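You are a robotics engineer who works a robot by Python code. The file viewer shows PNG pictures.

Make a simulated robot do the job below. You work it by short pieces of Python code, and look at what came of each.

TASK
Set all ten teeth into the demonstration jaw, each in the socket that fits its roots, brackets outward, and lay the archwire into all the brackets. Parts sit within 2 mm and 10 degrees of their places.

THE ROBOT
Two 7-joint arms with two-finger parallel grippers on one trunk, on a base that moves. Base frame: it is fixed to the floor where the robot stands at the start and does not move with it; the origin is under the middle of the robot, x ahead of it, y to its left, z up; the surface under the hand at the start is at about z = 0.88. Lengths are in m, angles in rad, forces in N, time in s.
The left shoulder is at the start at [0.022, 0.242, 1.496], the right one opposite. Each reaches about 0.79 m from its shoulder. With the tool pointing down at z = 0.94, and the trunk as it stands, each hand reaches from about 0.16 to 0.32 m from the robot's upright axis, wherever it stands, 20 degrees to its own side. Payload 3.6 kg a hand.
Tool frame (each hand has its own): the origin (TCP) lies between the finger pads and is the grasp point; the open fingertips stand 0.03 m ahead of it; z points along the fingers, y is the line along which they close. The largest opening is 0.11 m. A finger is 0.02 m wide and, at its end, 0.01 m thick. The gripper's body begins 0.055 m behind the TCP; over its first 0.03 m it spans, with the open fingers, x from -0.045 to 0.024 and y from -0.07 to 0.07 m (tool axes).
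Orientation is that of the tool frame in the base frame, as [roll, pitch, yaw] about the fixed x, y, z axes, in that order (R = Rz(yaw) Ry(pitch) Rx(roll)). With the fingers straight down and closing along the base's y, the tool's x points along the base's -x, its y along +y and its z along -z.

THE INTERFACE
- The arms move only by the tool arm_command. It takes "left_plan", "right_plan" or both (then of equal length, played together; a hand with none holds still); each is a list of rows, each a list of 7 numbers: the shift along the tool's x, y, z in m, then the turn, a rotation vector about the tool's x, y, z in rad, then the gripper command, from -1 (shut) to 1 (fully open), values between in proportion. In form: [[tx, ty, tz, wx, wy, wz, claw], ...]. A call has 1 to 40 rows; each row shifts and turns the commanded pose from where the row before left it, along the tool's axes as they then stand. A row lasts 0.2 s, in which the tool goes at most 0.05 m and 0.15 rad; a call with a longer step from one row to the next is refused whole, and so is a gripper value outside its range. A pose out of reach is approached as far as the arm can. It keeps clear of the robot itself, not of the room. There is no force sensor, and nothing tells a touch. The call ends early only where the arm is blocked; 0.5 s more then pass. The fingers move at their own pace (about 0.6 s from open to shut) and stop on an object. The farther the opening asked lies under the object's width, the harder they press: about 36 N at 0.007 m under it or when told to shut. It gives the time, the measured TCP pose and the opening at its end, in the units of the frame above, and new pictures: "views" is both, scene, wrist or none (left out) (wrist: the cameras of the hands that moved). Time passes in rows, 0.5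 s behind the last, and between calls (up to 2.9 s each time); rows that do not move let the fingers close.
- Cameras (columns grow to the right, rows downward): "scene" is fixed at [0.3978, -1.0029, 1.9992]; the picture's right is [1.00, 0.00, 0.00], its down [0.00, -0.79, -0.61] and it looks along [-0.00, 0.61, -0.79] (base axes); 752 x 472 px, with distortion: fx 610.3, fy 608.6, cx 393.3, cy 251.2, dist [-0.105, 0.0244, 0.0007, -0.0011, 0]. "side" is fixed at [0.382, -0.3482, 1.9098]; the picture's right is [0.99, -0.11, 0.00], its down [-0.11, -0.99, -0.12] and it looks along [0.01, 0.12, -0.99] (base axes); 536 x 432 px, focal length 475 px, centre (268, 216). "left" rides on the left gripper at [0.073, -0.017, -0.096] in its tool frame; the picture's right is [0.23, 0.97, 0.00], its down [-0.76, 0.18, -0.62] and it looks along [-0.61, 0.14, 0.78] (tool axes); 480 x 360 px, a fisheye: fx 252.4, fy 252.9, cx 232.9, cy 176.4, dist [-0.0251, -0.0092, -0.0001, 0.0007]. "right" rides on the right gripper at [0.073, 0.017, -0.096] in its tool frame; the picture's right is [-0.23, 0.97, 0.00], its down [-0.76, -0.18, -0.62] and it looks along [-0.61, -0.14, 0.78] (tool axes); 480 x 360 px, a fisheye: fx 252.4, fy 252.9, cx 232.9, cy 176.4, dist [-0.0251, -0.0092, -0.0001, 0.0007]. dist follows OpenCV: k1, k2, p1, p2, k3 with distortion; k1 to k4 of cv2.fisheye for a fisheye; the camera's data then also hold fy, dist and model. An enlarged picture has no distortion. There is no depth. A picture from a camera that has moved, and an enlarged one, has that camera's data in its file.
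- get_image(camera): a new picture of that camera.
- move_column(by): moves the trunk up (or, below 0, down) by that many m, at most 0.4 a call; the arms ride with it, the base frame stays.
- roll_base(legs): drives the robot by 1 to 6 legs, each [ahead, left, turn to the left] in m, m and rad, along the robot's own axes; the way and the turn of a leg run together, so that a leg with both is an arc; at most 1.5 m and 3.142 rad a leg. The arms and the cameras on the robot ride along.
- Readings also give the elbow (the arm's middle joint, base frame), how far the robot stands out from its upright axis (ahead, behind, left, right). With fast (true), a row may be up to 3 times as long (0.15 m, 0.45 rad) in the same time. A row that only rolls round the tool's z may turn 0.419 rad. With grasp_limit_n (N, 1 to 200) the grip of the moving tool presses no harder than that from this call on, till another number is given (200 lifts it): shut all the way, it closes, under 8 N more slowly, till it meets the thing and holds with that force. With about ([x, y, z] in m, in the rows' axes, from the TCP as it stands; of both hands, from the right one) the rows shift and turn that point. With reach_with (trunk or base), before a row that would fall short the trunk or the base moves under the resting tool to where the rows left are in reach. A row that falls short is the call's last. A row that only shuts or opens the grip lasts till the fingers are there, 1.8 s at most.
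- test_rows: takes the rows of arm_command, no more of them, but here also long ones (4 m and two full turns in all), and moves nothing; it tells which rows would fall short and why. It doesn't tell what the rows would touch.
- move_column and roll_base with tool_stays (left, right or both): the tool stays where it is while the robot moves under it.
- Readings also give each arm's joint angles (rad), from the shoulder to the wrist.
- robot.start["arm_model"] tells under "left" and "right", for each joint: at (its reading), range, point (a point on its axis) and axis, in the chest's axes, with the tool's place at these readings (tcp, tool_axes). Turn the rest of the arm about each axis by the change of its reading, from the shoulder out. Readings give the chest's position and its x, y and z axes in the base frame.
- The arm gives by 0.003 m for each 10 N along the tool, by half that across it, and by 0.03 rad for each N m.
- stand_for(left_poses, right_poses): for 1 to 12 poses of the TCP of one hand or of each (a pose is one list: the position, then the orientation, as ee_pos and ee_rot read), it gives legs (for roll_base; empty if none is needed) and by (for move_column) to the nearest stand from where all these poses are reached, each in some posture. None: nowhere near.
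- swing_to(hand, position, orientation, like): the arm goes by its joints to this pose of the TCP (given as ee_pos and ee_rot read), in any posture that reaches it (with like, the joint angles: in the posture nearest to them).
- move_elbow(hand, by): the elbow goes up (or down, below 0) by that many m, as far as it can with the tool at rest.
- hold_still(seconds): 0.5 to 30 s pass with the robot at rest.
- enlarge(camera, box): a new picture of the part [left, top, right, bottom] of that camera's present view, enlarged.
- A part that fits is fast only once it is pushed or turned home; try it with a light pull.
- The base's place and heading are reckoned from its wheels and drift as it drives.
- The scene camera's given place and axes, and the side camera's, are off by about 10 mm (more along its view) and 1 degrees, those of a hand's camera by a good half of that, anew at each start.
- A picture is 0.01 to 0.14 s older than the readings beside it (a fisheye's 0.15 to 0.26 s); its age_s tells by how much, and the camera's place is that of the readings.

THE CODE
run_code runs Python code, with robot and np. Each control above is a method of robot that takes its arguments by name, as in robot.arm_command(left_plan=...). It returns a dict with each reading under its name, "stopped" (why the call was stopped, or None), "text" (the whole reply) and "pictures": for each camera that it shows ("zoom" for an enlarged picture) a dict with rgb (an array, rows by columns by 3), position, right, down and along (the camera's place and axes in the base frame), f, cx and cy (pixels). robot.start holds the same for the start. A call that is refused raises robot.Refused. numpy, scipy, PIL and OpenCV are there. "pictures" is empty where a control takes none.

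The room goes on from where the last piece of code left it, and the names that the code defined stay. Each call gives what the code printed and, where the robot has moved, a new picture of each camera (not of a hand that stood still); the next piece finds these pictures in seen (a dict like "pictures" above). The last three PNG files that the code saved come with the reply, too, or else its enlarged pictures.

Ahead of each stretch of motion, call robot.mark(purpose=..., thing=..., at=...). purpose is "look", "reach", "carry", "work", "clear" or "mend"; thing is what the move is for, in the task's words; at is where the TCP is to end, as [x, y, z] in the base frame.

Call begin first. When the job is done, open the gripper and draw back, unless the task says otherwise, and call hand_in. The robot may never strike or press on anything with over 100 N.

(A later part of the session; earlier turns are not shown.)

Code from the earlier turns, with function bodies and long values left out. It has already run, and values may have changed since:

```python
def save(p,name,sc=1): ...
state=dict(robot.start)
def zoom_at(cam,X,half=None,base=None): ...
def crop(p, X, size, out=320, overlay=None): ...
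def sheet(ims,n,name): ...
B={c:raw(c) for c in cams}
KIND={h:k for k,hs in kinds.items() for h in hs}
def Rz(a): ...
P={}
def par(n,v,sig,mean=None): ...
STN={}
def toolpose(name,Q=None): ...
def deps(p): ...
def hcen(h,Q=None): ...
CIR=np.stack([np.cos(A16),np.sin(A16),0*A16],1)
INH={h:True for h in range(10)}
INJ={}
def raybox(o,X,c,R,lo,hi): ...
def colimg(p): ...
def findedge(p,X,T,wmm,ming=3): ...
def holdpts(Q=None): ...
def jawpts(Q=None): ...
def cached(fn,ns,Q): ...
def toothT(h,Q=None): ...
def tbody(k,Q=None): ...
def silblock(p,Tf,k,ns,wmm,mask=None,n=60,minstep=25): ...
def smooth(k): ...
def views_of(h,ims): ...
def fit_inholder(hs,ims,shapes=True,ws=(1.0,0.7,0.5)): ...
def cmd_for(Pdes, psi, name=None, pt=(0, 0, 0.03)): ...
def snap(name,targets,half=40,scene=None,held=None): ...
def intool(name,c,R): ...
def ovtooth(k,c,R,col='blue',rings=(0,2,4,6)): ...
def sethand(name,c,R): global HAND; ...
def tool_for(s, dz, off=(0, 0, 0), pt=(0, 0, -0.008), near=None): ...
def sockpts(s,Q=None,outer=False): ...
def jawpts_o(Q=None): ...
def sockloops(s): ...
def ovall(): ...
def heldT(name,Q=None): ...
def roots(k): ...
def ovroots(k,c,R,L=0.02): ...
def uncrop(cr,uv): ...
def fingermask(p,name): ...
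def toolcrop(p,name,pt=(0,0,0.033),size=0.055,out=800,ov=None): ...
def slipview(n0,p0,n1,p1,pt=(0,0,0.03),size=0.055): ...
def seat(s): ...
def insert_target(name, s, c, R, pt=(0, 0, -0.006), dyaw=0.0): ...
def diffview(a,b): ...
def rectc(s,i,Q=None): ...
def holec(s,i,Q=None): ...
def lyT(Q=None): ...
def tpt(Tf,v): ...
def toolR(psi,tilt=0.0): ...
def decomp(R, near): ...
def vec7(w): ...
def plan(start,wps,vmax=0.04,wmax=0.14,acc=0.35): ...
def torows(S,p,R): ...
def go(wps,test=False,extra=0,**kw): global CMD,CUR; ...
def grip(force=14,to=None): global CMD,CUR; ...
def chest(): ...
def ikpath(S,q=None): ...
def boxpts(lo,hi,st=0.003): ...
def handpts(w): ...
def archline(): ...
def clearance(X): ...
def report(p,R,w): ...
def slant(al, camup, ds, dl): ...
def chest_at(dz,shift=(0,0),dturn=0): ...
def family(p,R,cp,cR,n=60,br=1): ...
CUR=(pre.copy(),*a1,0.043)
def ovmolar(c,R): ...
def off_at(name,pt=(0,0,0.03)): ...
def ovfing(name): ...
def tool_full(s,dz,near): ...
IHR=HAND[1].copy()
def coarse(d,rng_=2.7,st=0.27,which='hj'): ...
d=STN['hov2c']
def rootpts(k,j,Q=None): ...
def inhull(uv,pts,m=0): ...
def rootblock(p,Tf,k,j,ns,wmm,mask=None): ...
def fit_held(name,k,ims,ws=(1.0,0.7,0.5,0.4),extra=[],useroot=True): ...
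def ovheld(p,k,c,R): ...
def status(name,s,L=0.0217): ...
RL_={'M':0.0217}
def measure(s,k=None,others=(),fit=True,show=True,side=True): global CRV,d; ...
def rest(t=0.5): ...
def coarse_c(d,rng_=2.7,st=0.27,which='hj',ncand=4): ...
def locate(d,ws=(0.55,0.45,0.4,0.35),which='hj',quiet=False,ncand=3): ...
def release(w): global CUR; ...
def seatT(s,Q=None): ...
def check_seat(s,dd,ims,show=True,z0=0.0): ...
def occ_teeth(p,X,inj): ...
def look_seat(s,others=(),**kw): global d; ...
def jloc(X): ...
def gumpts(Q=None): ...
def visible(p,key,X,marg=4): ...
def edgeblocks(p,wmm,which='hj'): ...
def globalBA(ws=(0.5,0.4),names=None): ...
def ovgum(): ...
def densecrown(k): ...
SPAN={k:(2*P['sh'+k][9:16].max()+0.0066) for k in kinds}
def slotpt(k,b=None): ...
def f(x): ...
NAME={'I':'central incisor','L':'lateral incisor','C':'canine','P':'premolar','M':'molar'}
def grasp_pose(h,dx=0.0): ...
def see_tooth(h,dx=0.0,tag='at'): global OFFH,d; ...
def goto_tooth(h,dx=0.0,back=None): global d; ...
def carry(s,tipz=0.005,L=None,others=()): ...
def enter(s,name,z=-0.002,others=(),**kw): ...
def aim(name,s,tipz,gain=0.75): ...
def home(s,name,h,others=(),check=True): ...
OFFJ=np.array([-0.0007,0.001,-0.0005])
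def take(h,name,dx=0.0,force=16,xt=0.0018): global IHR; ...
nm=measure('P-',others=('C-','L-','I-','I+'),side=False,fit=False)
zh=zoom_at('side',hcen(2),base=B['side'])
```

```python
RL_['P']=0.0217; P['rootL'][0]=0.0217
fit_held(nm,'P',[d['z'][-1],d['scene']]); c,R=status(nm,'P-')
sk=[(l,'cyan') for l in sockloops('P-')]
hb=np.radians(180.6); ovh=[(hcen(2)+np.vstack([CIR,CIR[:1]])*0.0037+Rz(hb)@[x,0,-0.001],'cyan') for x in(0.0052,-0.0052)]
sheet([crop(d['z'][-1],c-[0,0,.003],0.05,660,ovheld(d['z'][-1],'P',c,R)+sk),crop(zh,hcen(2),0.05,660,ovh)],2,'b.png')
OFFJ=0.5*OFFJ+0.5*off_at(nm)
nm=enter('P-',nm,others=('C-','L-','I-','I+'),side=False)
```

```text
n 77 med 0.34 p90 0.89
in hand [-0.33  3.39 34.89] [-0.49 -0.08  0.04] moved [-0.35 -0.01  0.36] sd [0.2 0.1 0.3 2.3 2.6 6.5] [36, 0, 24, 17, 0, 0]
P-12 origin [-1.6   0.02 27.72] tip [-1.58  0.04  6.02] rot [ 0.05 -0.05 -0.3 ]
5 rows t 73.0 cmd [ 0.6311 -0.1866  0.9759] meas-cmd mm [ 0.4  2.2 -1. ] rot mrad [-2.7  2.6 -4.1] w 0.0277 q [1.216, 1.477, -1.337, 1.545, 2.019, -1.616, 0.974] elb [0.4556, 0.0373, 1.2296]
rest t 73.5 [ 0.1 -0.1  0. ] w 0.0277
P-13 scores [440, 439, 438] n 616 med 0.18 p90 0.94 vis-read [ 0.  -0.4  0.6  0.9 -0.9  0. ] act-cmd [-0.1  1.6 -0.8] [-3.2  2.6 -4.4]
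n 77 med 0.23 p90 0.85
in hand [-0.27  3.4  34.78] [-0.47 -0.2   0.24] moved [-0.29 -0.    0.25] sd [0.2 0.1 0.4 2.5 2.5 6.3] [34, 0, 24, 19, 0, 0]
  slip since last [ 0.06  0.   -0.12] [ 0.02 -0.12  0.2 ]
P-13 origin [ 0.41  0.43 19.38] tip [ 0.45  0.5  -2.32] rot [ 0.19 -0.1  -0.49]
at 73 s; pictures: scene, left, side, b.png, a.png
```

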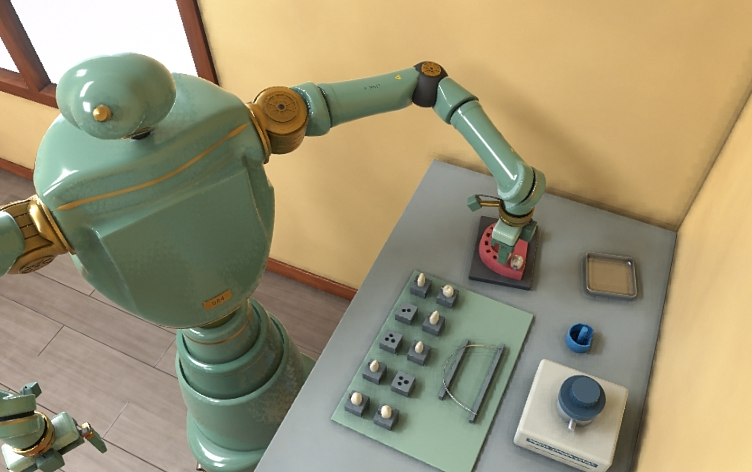

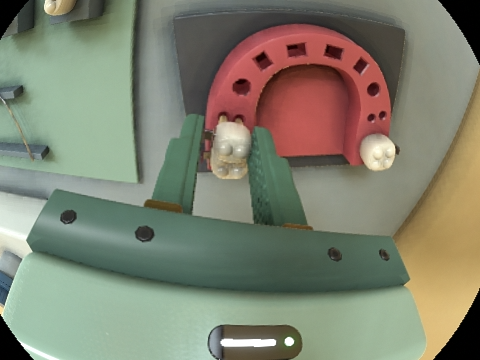

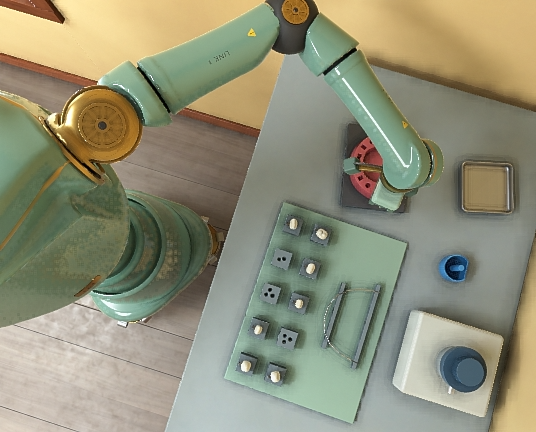

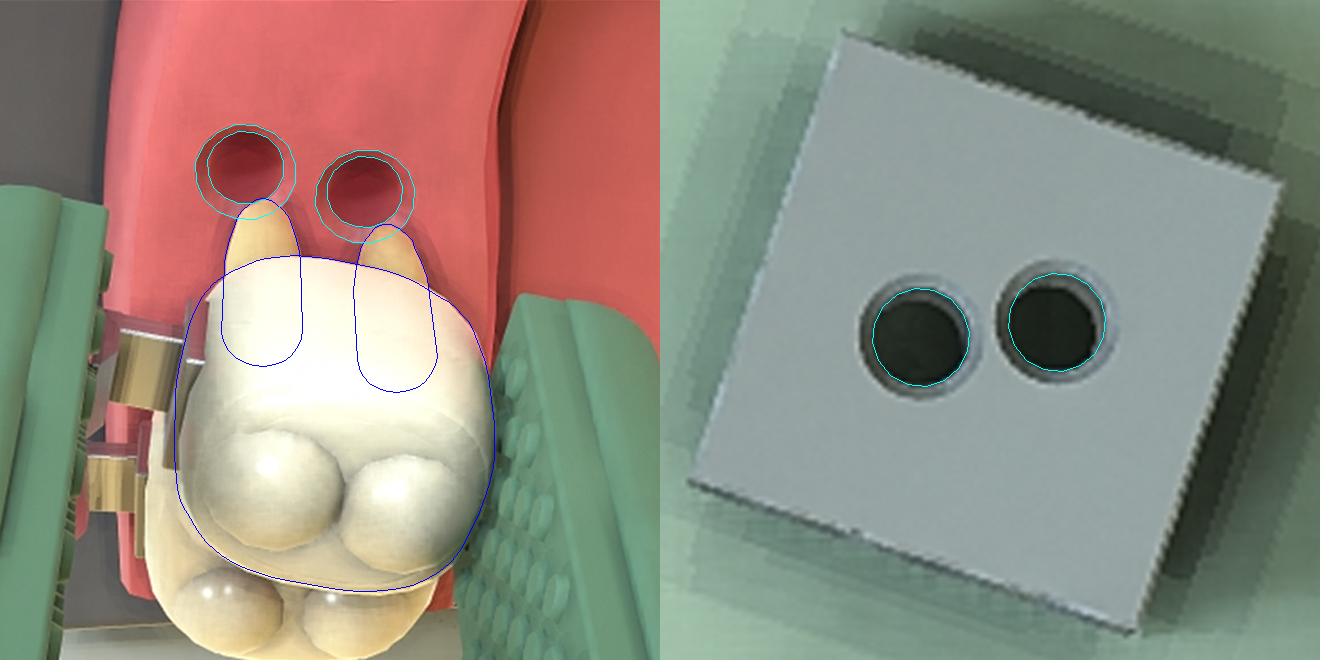

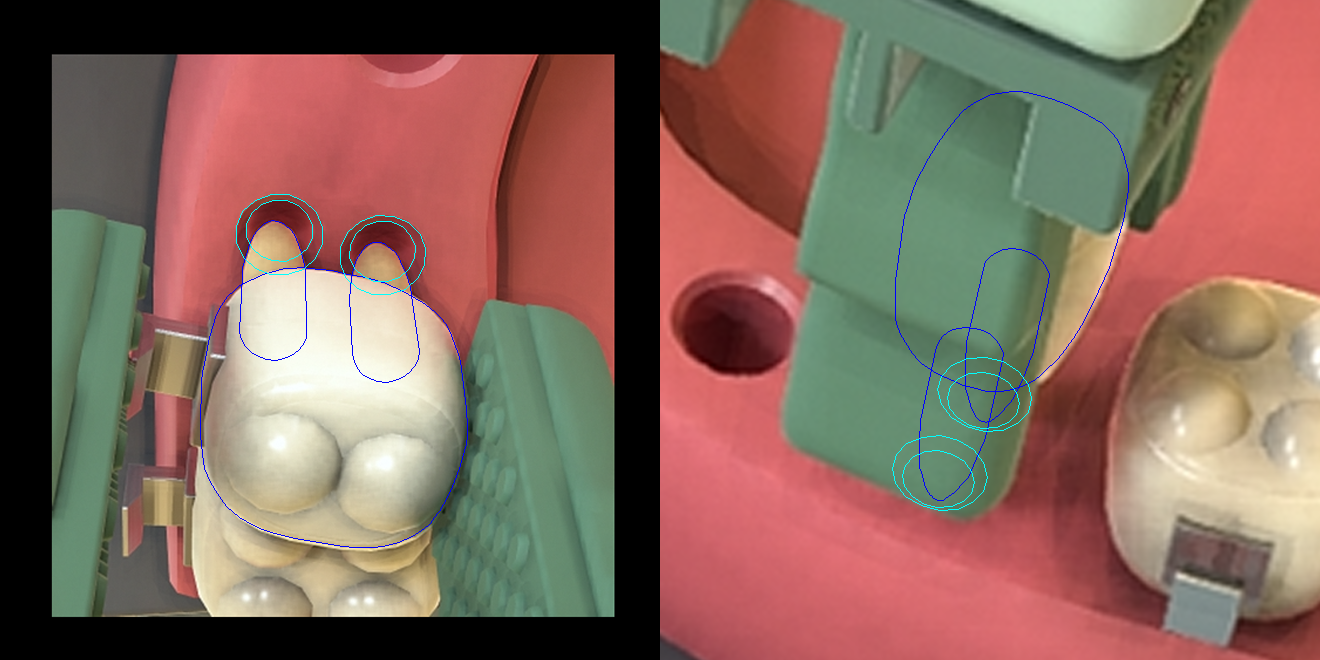

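```python
def aim(name,s,tipz,gain=None):
    k=s[0]; L=RL_[k]; c,R=heldT(name); cs,bs=seat(s); Rs=Rz(bs); cp,cR=STN[name]['cmd']
    da=np.arctan2(*(Rs.T@R[:,0])[1::-1]); W=Rz(-da) if abs(da)>np.radians(0.8) else np.eye(3)
    tip=c+R@[0,0,-L]; e=cs-tip; gain=float(np.clip(1-0.00055/np.hypot(e[0],e[1]),0.4,1)) if gain is None else gain
    pn=tip+[gain*e[0],gain*e[1],e[2]+tipz]+W@(cp-tip); return (pn,*decomp(W@cR,CUR[1]))
home('P-',nm,2,others=('C-','L-','I-','I+'))
```

```text
7 rows t 75.9 cmd [ 0.631  -0.1863  0.957 ] meas-cmd mm [-0.   1.2  0.6] rot mrad [ 2.   2.3 -3.1] w 0.0277 q [1.183, 1.459, -1.353, 1.524, 1.99, -1.559, 0.951] elb [0.4575, 0.0315, 1.2233]
released t 77.3 w 0.0348 None
P-s14 scores [301, 300, 299] n 411 med 0.14 p90 1.21 vis-read [-0.1  0.5 -0.6  1.4 -0.6 -0.5] act-cmd [-0.8  0.6 -0.6] [ 2.5  4.3 -3. ]
n 46 med 0.33 p90 0.84
SEAT P- [ 0.29 -0.25 -0.09] [-0.3 -0.1 -0.5] sd [ 0.1  0.2  0.4 10.   7.4 13.9] [46, 0, 0]
at 77 s; pictures: scene, left, side, a.png
```

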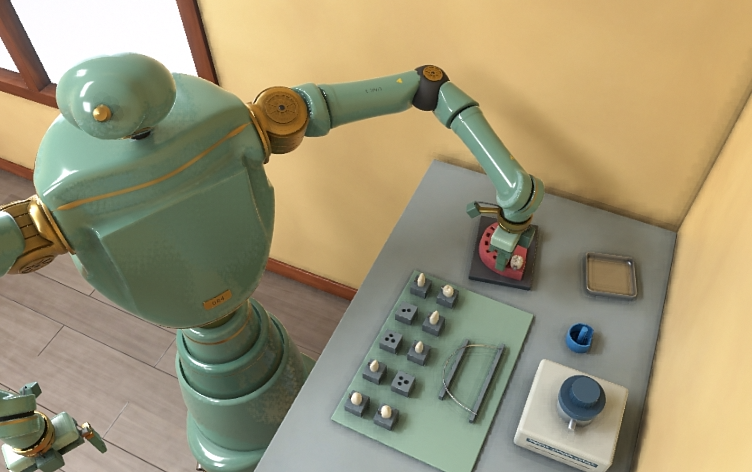

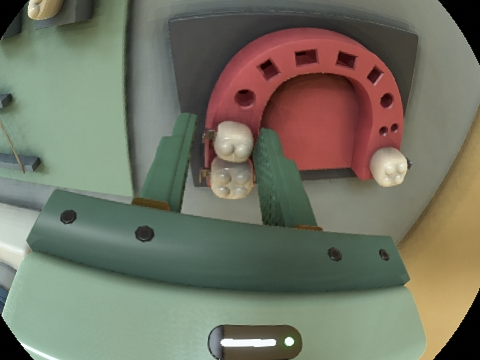

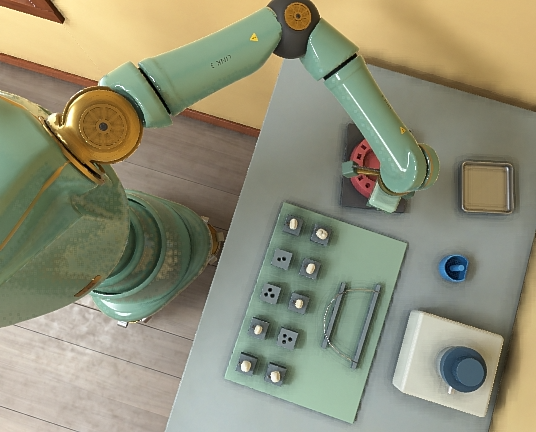

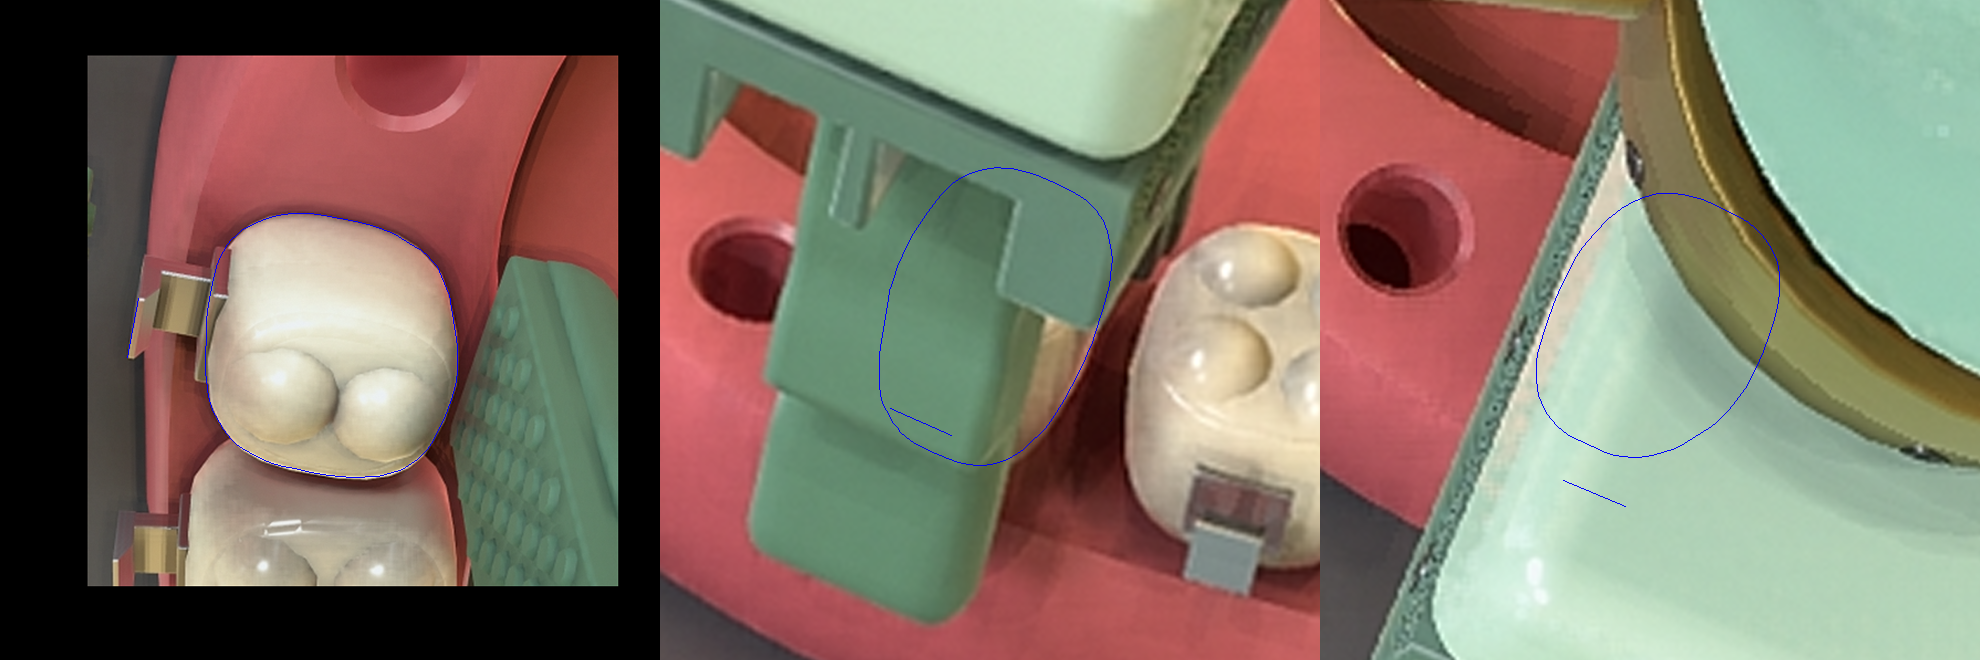

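```python
OFFH=np.array([0.0004,0.0012,-0.0002])
nm=goto_tooth(9)
```

```text
19 rows t 81.6 cmd [ 0.3773 -0.5345  0.9458] meas-cmd mm [ 1.  -0.5  0.2] rot mrad [2.  0.6 4.1] w 0.0348 q [1.299, 0.482, -1.365, 1.435, 1.85, -1.89, 0.897] elb [0.4353, -0.2485, 1.1481]
rest t 82.1 [-0.1  0.1  0. ] w 0.0348
at9_15 scores [35, 32, 31] n 57 med 0.29 p90 0.82 vis-read [-0.7  1.8  0.1 -0.1  0.3  0.5] act-cmd [-0.1  1.7 -0.2] [2.3 0.2 4.4]
tip off grasp (tool axes) [ 0.54 -0.53 -0.02] tooth in tool (array([-0.57,  3.83, 34.52]), array([180. ,  -0.2, -89.7]))
at 82 s; pictures: scene, left, side, a.png
```

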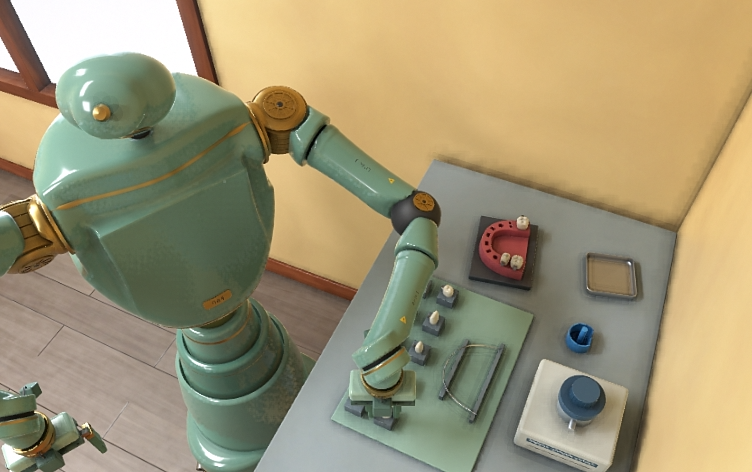

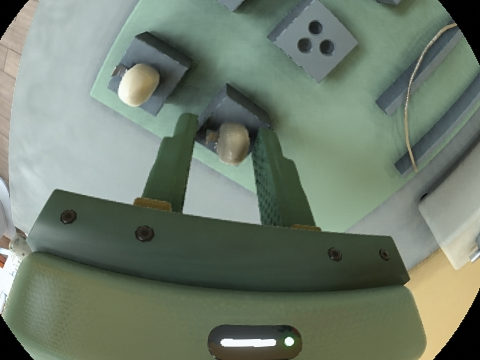

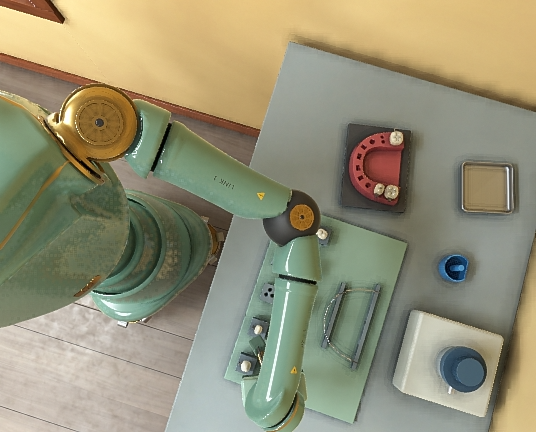

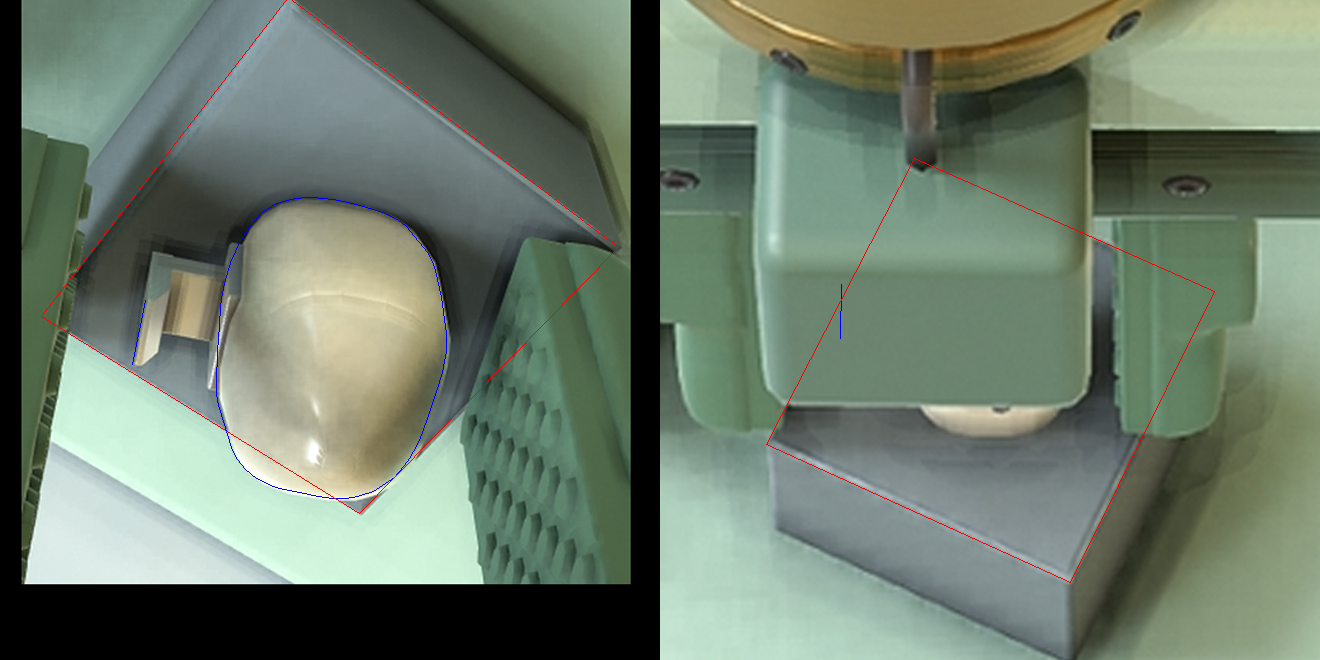

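```python
RL_['C']=0.0217; P['rootL'][0]=0.0217
take(9,nm); carry('C-',tipz=0.0075); nm=measure('C-',others=('L-','I-','I+','L+'),side=False,fit=False)
```

```text
t 83.5 w 0.024 None [ 1.8  0.2 -0.3]
21 rows t 88.1 cmd [ 0.6112 -0.1734  0.9851] meas-cmd mm [-0.5  0.3 -0.2] rot mrad [-1.8  1.9 -3.6] w 0.024 q [1.189, 1.555, -1.314, 1.663, 2.025, -1.611, 0.723] elb [0.4434, 0.058, 1.2387]
rest t 88.6 [ 0.2 -0.2  0.5] w 0.024
C-16 scores [460, 460, 460] n 600 med 0.16 p90 0.80 vis-read [-0.2  0.4 -0.1  0.2 -0.3  0.1] act-cmd [-0.4  0.9 -0. ] [-1.3  1.5 -2.6]
C-16 origin [ 0.63  0.72 29.62] tip [0.61 0.71 7.92] rot [-0.04  0.04 -0.15]
at 89 s; pictures: scene, left, side, a.png
```

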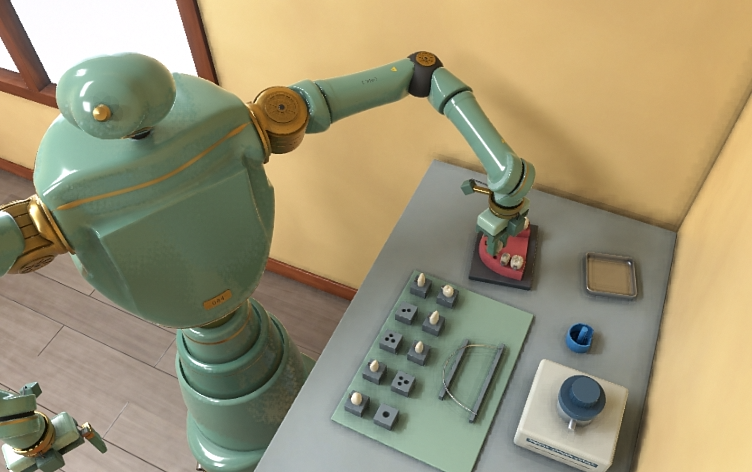

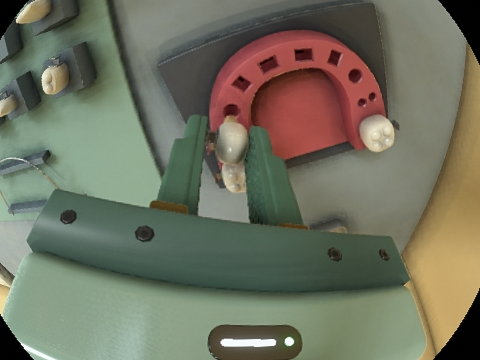

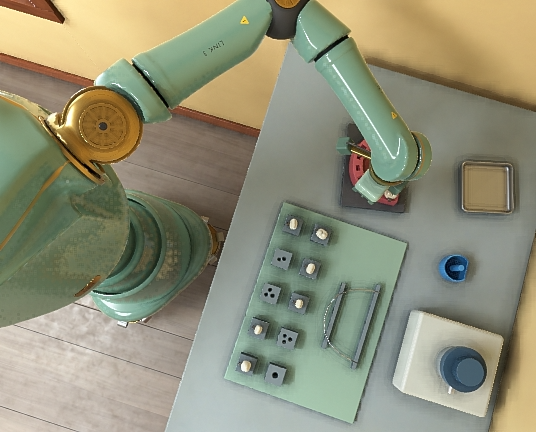

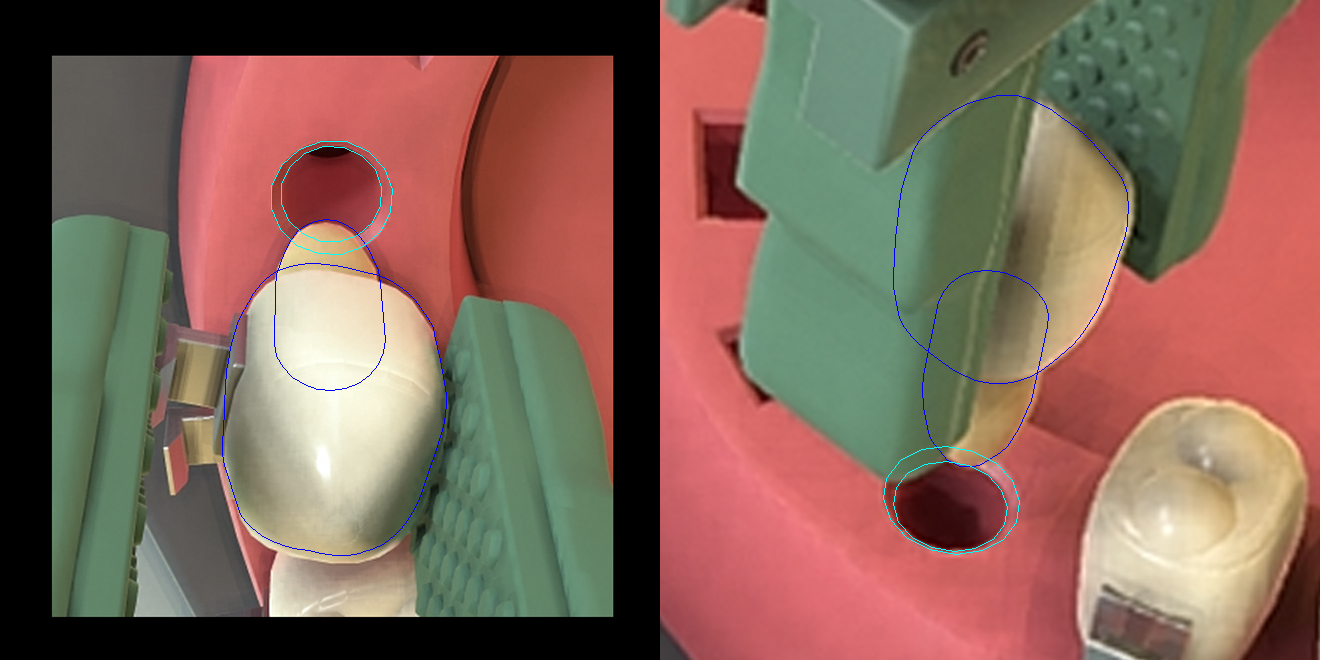

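```python
fit_held(nm,'C',[d['z'][-1],d['scene']]); c,R=status(nm,'C-')
OFFJ=0.6*OFFJ+0.4*off_at(nm)
nm=enter('C-',nm,others=('L-','I-','I+','L+'),side=False)
```

```text
n 118 med 0.37 p90 1.04
in hand [-0.32  3.45 33.98] [ 1.03  0.5  -0.74] moved [-0.27  0.05 -0.52] sd [0.  0.  0.1 2.3 2.  9.7] [50, 35, 22, 11]
C-16 origin [ 0.58  0.99 30.14] tip [0.96 0.79 8.44] rot [-0.54 -0.99  0.6 ]
6 rows t 90.1 cmd [ 0.6113 -0.1727  0.9746] meas-cmd mm [ 0.9  0.1 -0.5] rot mrad [-0.4  0.4 -2.6] w 0.024 q [1.169, 1.543, -1.325, 1.646, 2.004, -1.574, 0.703] elb [0.4487, 0.055, 1.2371]
rest t 90.6 [-0.1 -0.2  0. ] w 0.024
C-17 scores [396, 395, 395] n 525 med 0.16 p90 0.75 vis-read [ 0.5  0.4 -0.1  0.3 -0.2 -0.1] act-cmd [ 0.8  0.2 -1. ] [-0.9  1.3 -2.8]
n 122 med 0.44 p90 1.08
in hand [-0.3   3.45 33.91] [ 0.96  0.5  -0.19] moved [-0.25  0.05 -0.59] sd [0.  0.  0.1 2.1 2.1 9.6] [53, 36, 21, 12]
  slip since last [ 0.02  0.   -0.07] [-0.07  0.    0.55]
C-17 origin [-0.36  1.79 18.8 ] tip [-0.01  1.58 -2.9 ] rot [-0.55 -0.9   0.03]
at 91 s; pictures: scene, left, side, a.png
```

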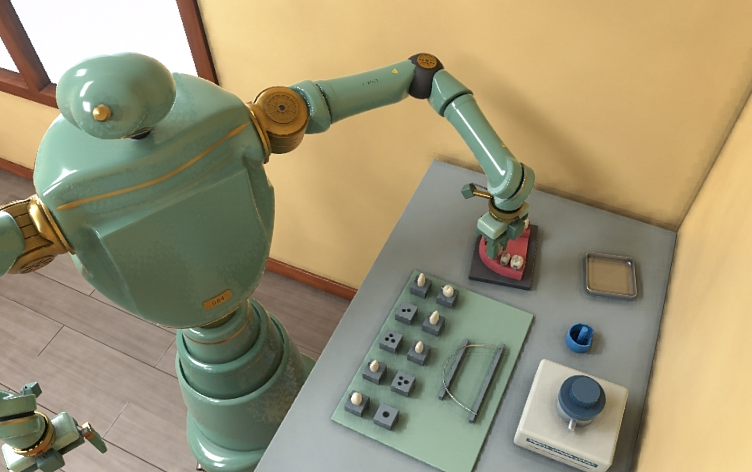

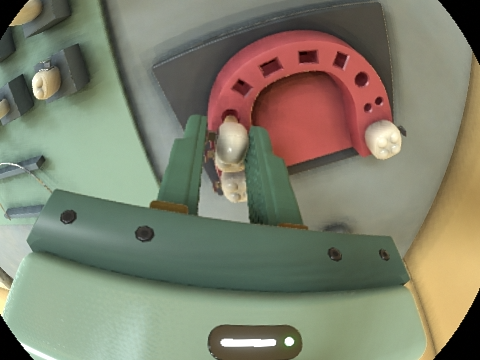

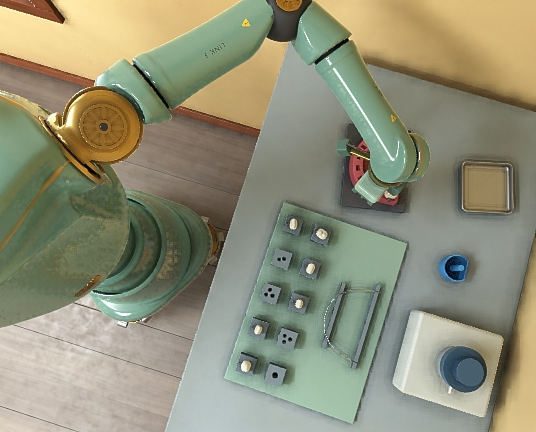

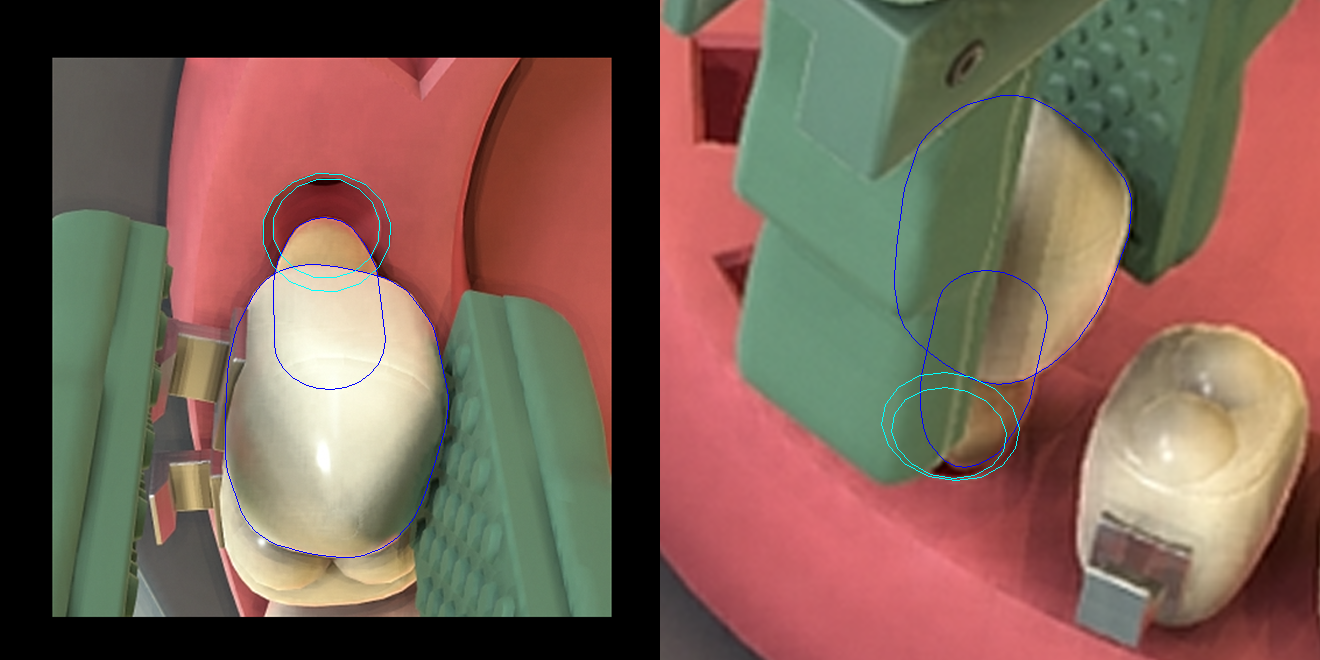

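```python
w1=aim(nm,'C-',-0.004,0.9); w2=aim(nm,'C-',-0.0075,0.9)
go([(*w1,0,0.0017),(*w2,0,0.002)]); rest(); nm=measure('C-',others=('L-','I-','I+','L+'),side=False)
```

```text
3 rows t 91.7 cmd [ 0.6103 -0.1717  0.97  ] meas-cmd mm [ 0.6  1.1 -1.4] rot mrad [-0.4  0.4 -2.6] w 0.024 q [1.159, 1.546, -1.332, 1.653, 1.995, -1.553, 0.698] elb [0.4469, 0.057, 1.2367]
rest t 92.2 [ 0.3 -0.3  0.4] w 0.024
C-18 scores [362, 361, 361] n 488 med 0.19 p90 0.65 vis-read [ 0.2 -0.4 -0.2 -0.  -0.3 -0.1] act-cmd [ 0.2  0.5 -0.6] [-1.6  1.3 -2.4]
n 119 med 0.38 p90 0.99
in hand [-0.25  3.46 33.84] [1.03 0.65 0.11] moved [-0.2   0.06 -0.66] sd [0.  0.  0.1 2.1 2.1 9.7] [55, 36, 21, 7]
  slip since last [ 0.05  0.01 -0.07] [0.07 0.15 0.29]
C-18 origin [-0.08 -0.25 14.67] tip [ 0.3  -0.51 -7.03] rot [-0.67 -1.   -0.24]
at 92 s; pictures: scene, left, side, a.png
```

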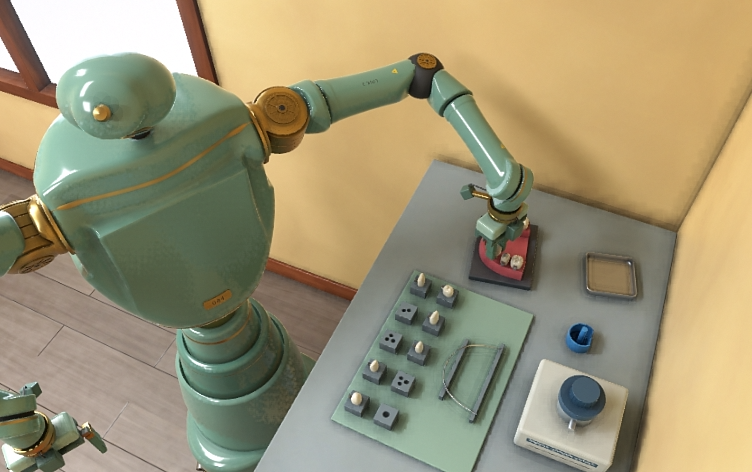

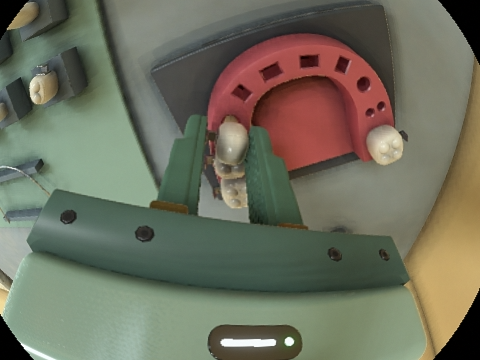

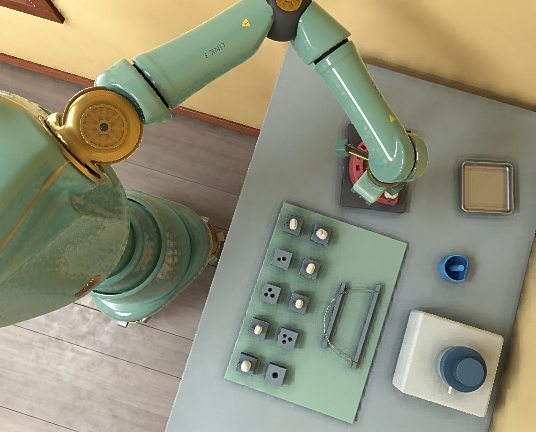

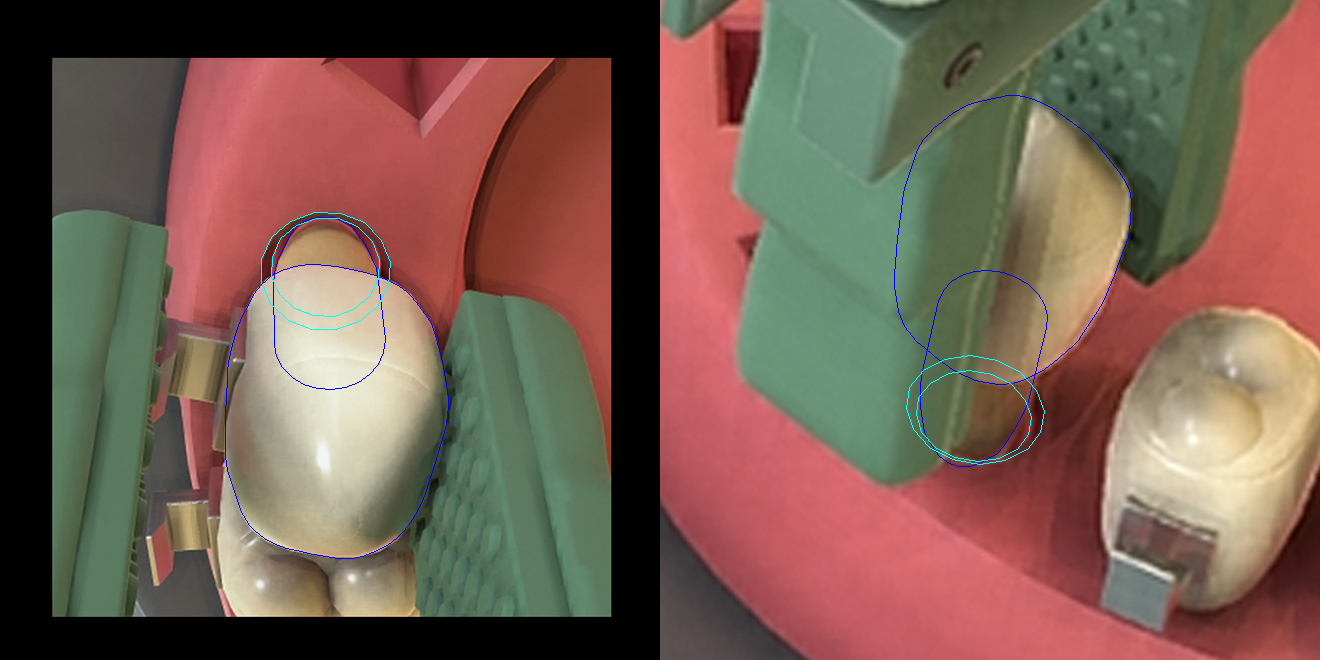

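```python
home('C-',nm,9,others=('L-','I-','I+','L+'))
```

```text
6 rows t 93.6 cmd [ 0.6105 -0.1718  0.9558] meas-cmd mm [ 1.   0.4 -0.4] rot mrad [-0.4  1.8 -4.6] w 0.024 q [1.136, 1.531, -1.346, 1.634, 1.97, -1.506, 0.677] elb [0.4494, 0.0508, 1.2339]
released t 94.7 w 0.0309 None
C-s19 scores [303, 302, 301] n 414 med 0.15 p90 1.05 vis-read [-0.1  0.1 -0.4  0.7 -0.5  0.5] act-cmd [ 0.1  0.8 -0.7] [-0.1  2.8 -2.2]
n 89 med 0.29 p90 0.71
SEAT C- [-0.16  0.06 -0.35] [-0.5 -0.3  0. ] sd [ 0.1  0.   0.1  5.9  4.7 12.5] [48, 41, 0]
at 95 s; pictures: scene, left, side, a.png
```

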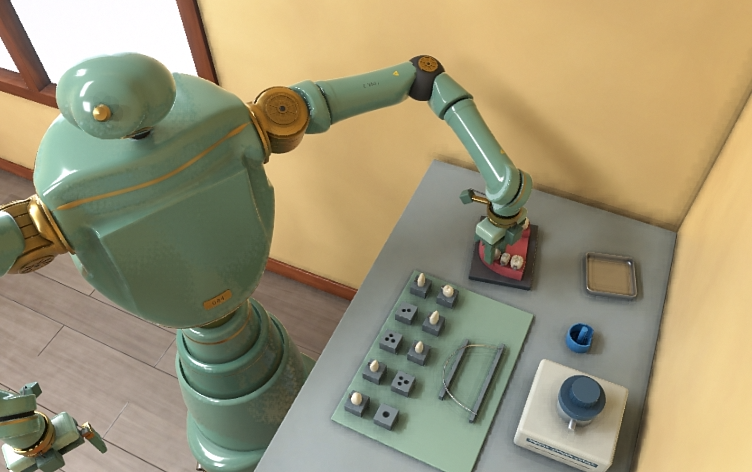

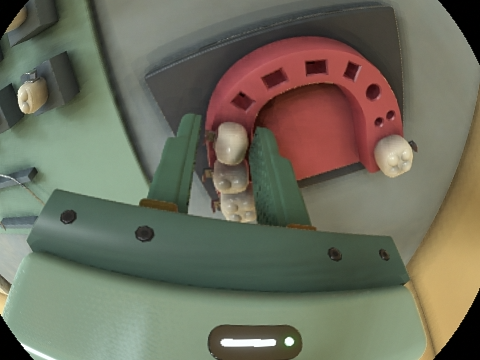

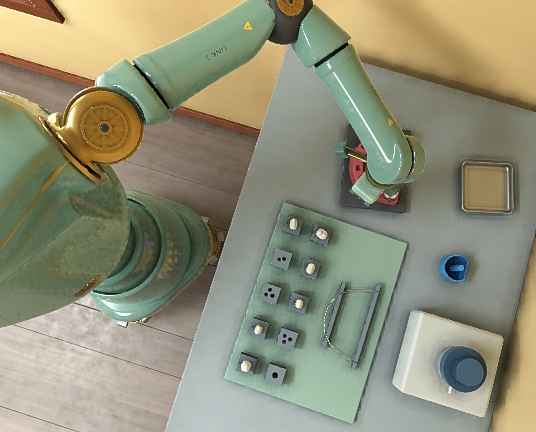

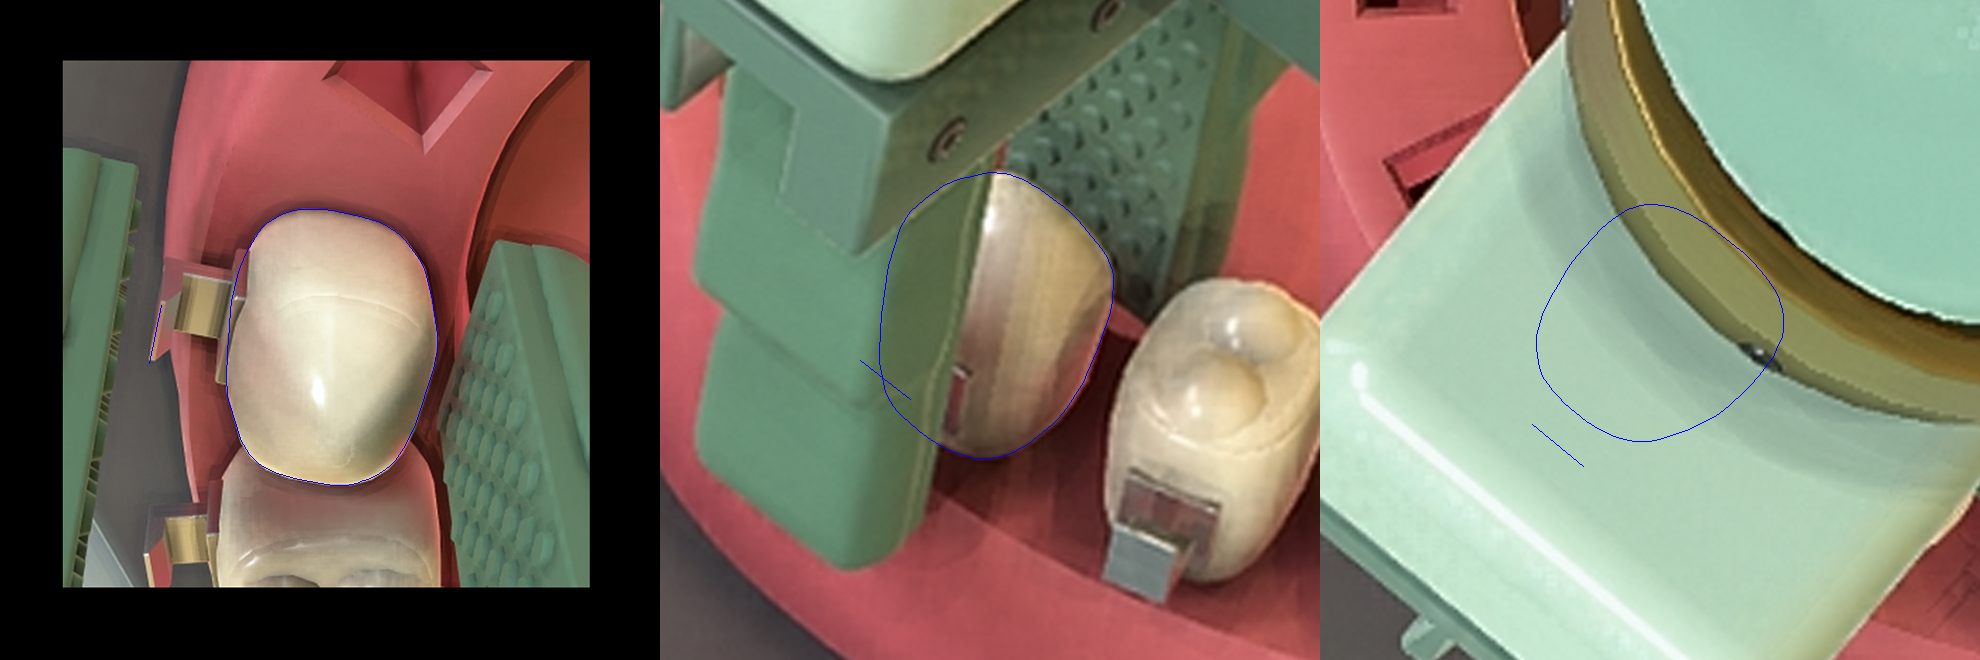

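```python
RL_['I']=RL_['L']=0.0217
nm=goto_tooth(5,dx=0.002)
```

```text
17 rows t 98.6 cmd [ 0.4415 -0.3958  0.9459] meas-cmd mm [0.1 0.3 0.3] rot mrad [ 2.1 -0.3 -1.3] w 0.0309 q [1.211, 0.953, -1.332, 1.833, 1.857, -1.822, 0.356] elb [0.4763, -0.1098, 1.1652]
rest t 99.1 [0.  0.  0.3] w 0.0309
at5_20 scores [31, 29, 27] n 61 med 0.40 p90 1.02 vis-read [ 0.4 -0.1 -0.4 -0.3 -0.2  0.6] act-cmd [-0.5  0.1  0. ] [ 2.1 -0.5 -2.8]
tip off grasp (tool axes) [-1.57  0.34 -0.22] tooth in tool (array([-0.43,  2.97, 34.71]), array([179.8,  -0.2, -90.2]))
at 99 s; pictures: scene, left, side, a.png
```

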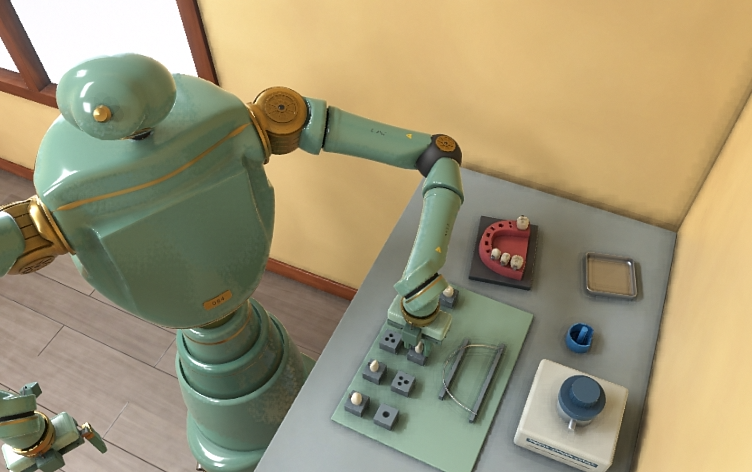

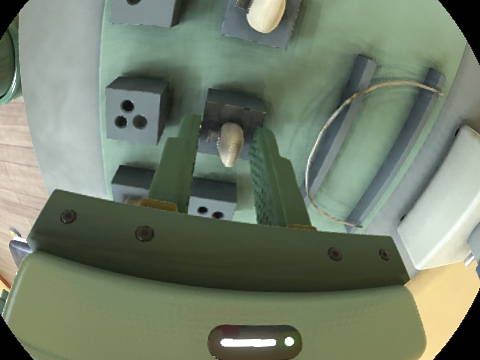

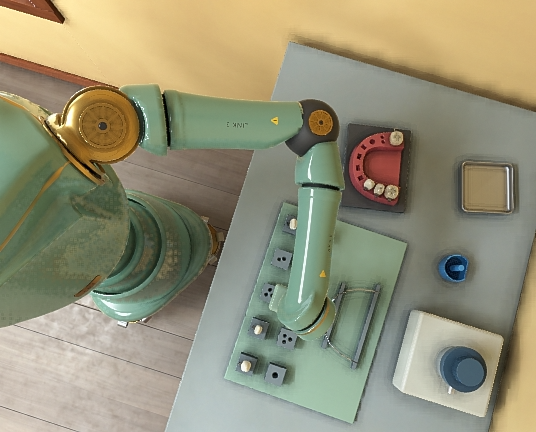

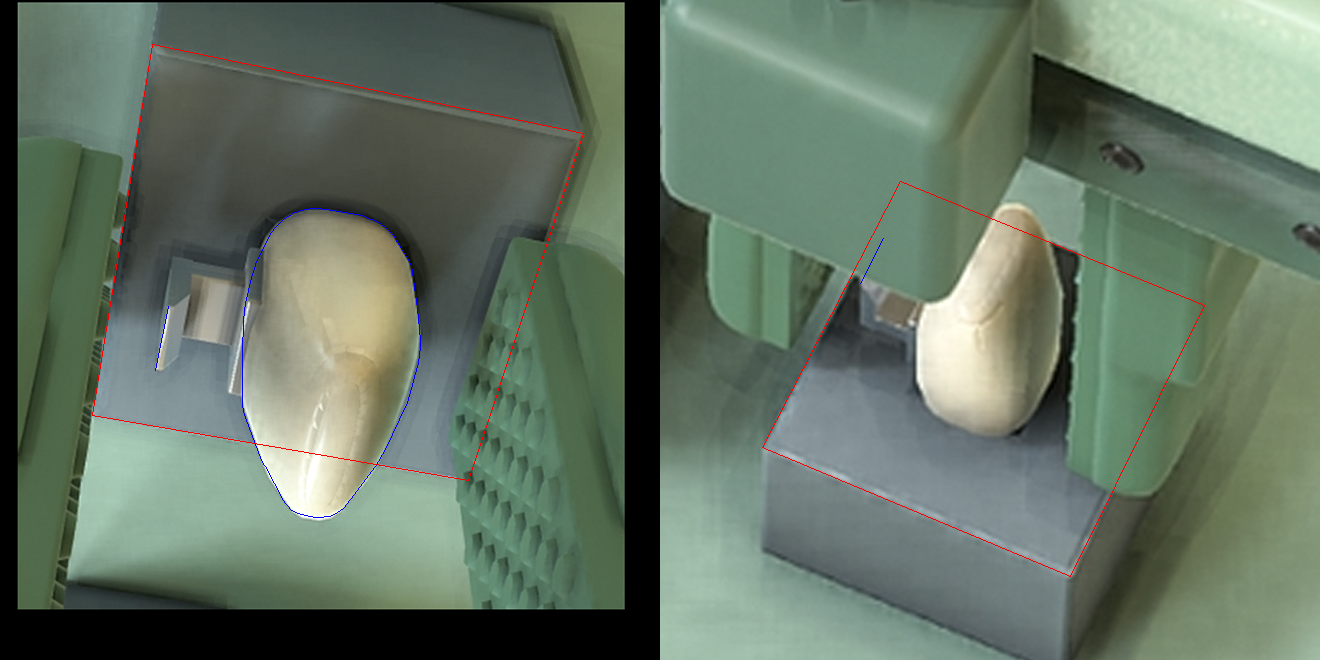

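```python
take(5,nm,dx=0.002,xt=0.001)
carry('L-',tipz=0.0075)
nm=measure('L-',others=('I-','I+','L+','C+'),fit=False,side=False)
```

```text
t 99.9 w 0.0198 None [ 0.1 -0.8  0.5]
17 rows t 104.0 cmd [ 0.5963 -0.1531  0.9849] meas-cmd mm [-0.2 -0.4 -1.1] rot mrad [-1.6  4.3  2.1] w 0.0199 q [1.182, 1.632, -1.342, 1.744, 2.018, -1.562, 0.298] elb [0.434, 0.0775, 1.2491]
rest t 104.5 [ 0.1  0.1 -0.1] w 0.0199
L-21 scores [473, 473, 473] n 586 med 0.13 p90 0.43 vis-read [ 0.8  0.2  0.2  0.1 -0.4 -0.1] act-cmd [ 0.1  0.1 -1.3] [-3.1  4.1  2.6]
L-21 origin [ 0.2   1.5  28.16] tip [0.22 1.45 6.46] rot [-0.12 -0.06  0.15]
at 104 s; pictures: scene, left, side, a.png
```

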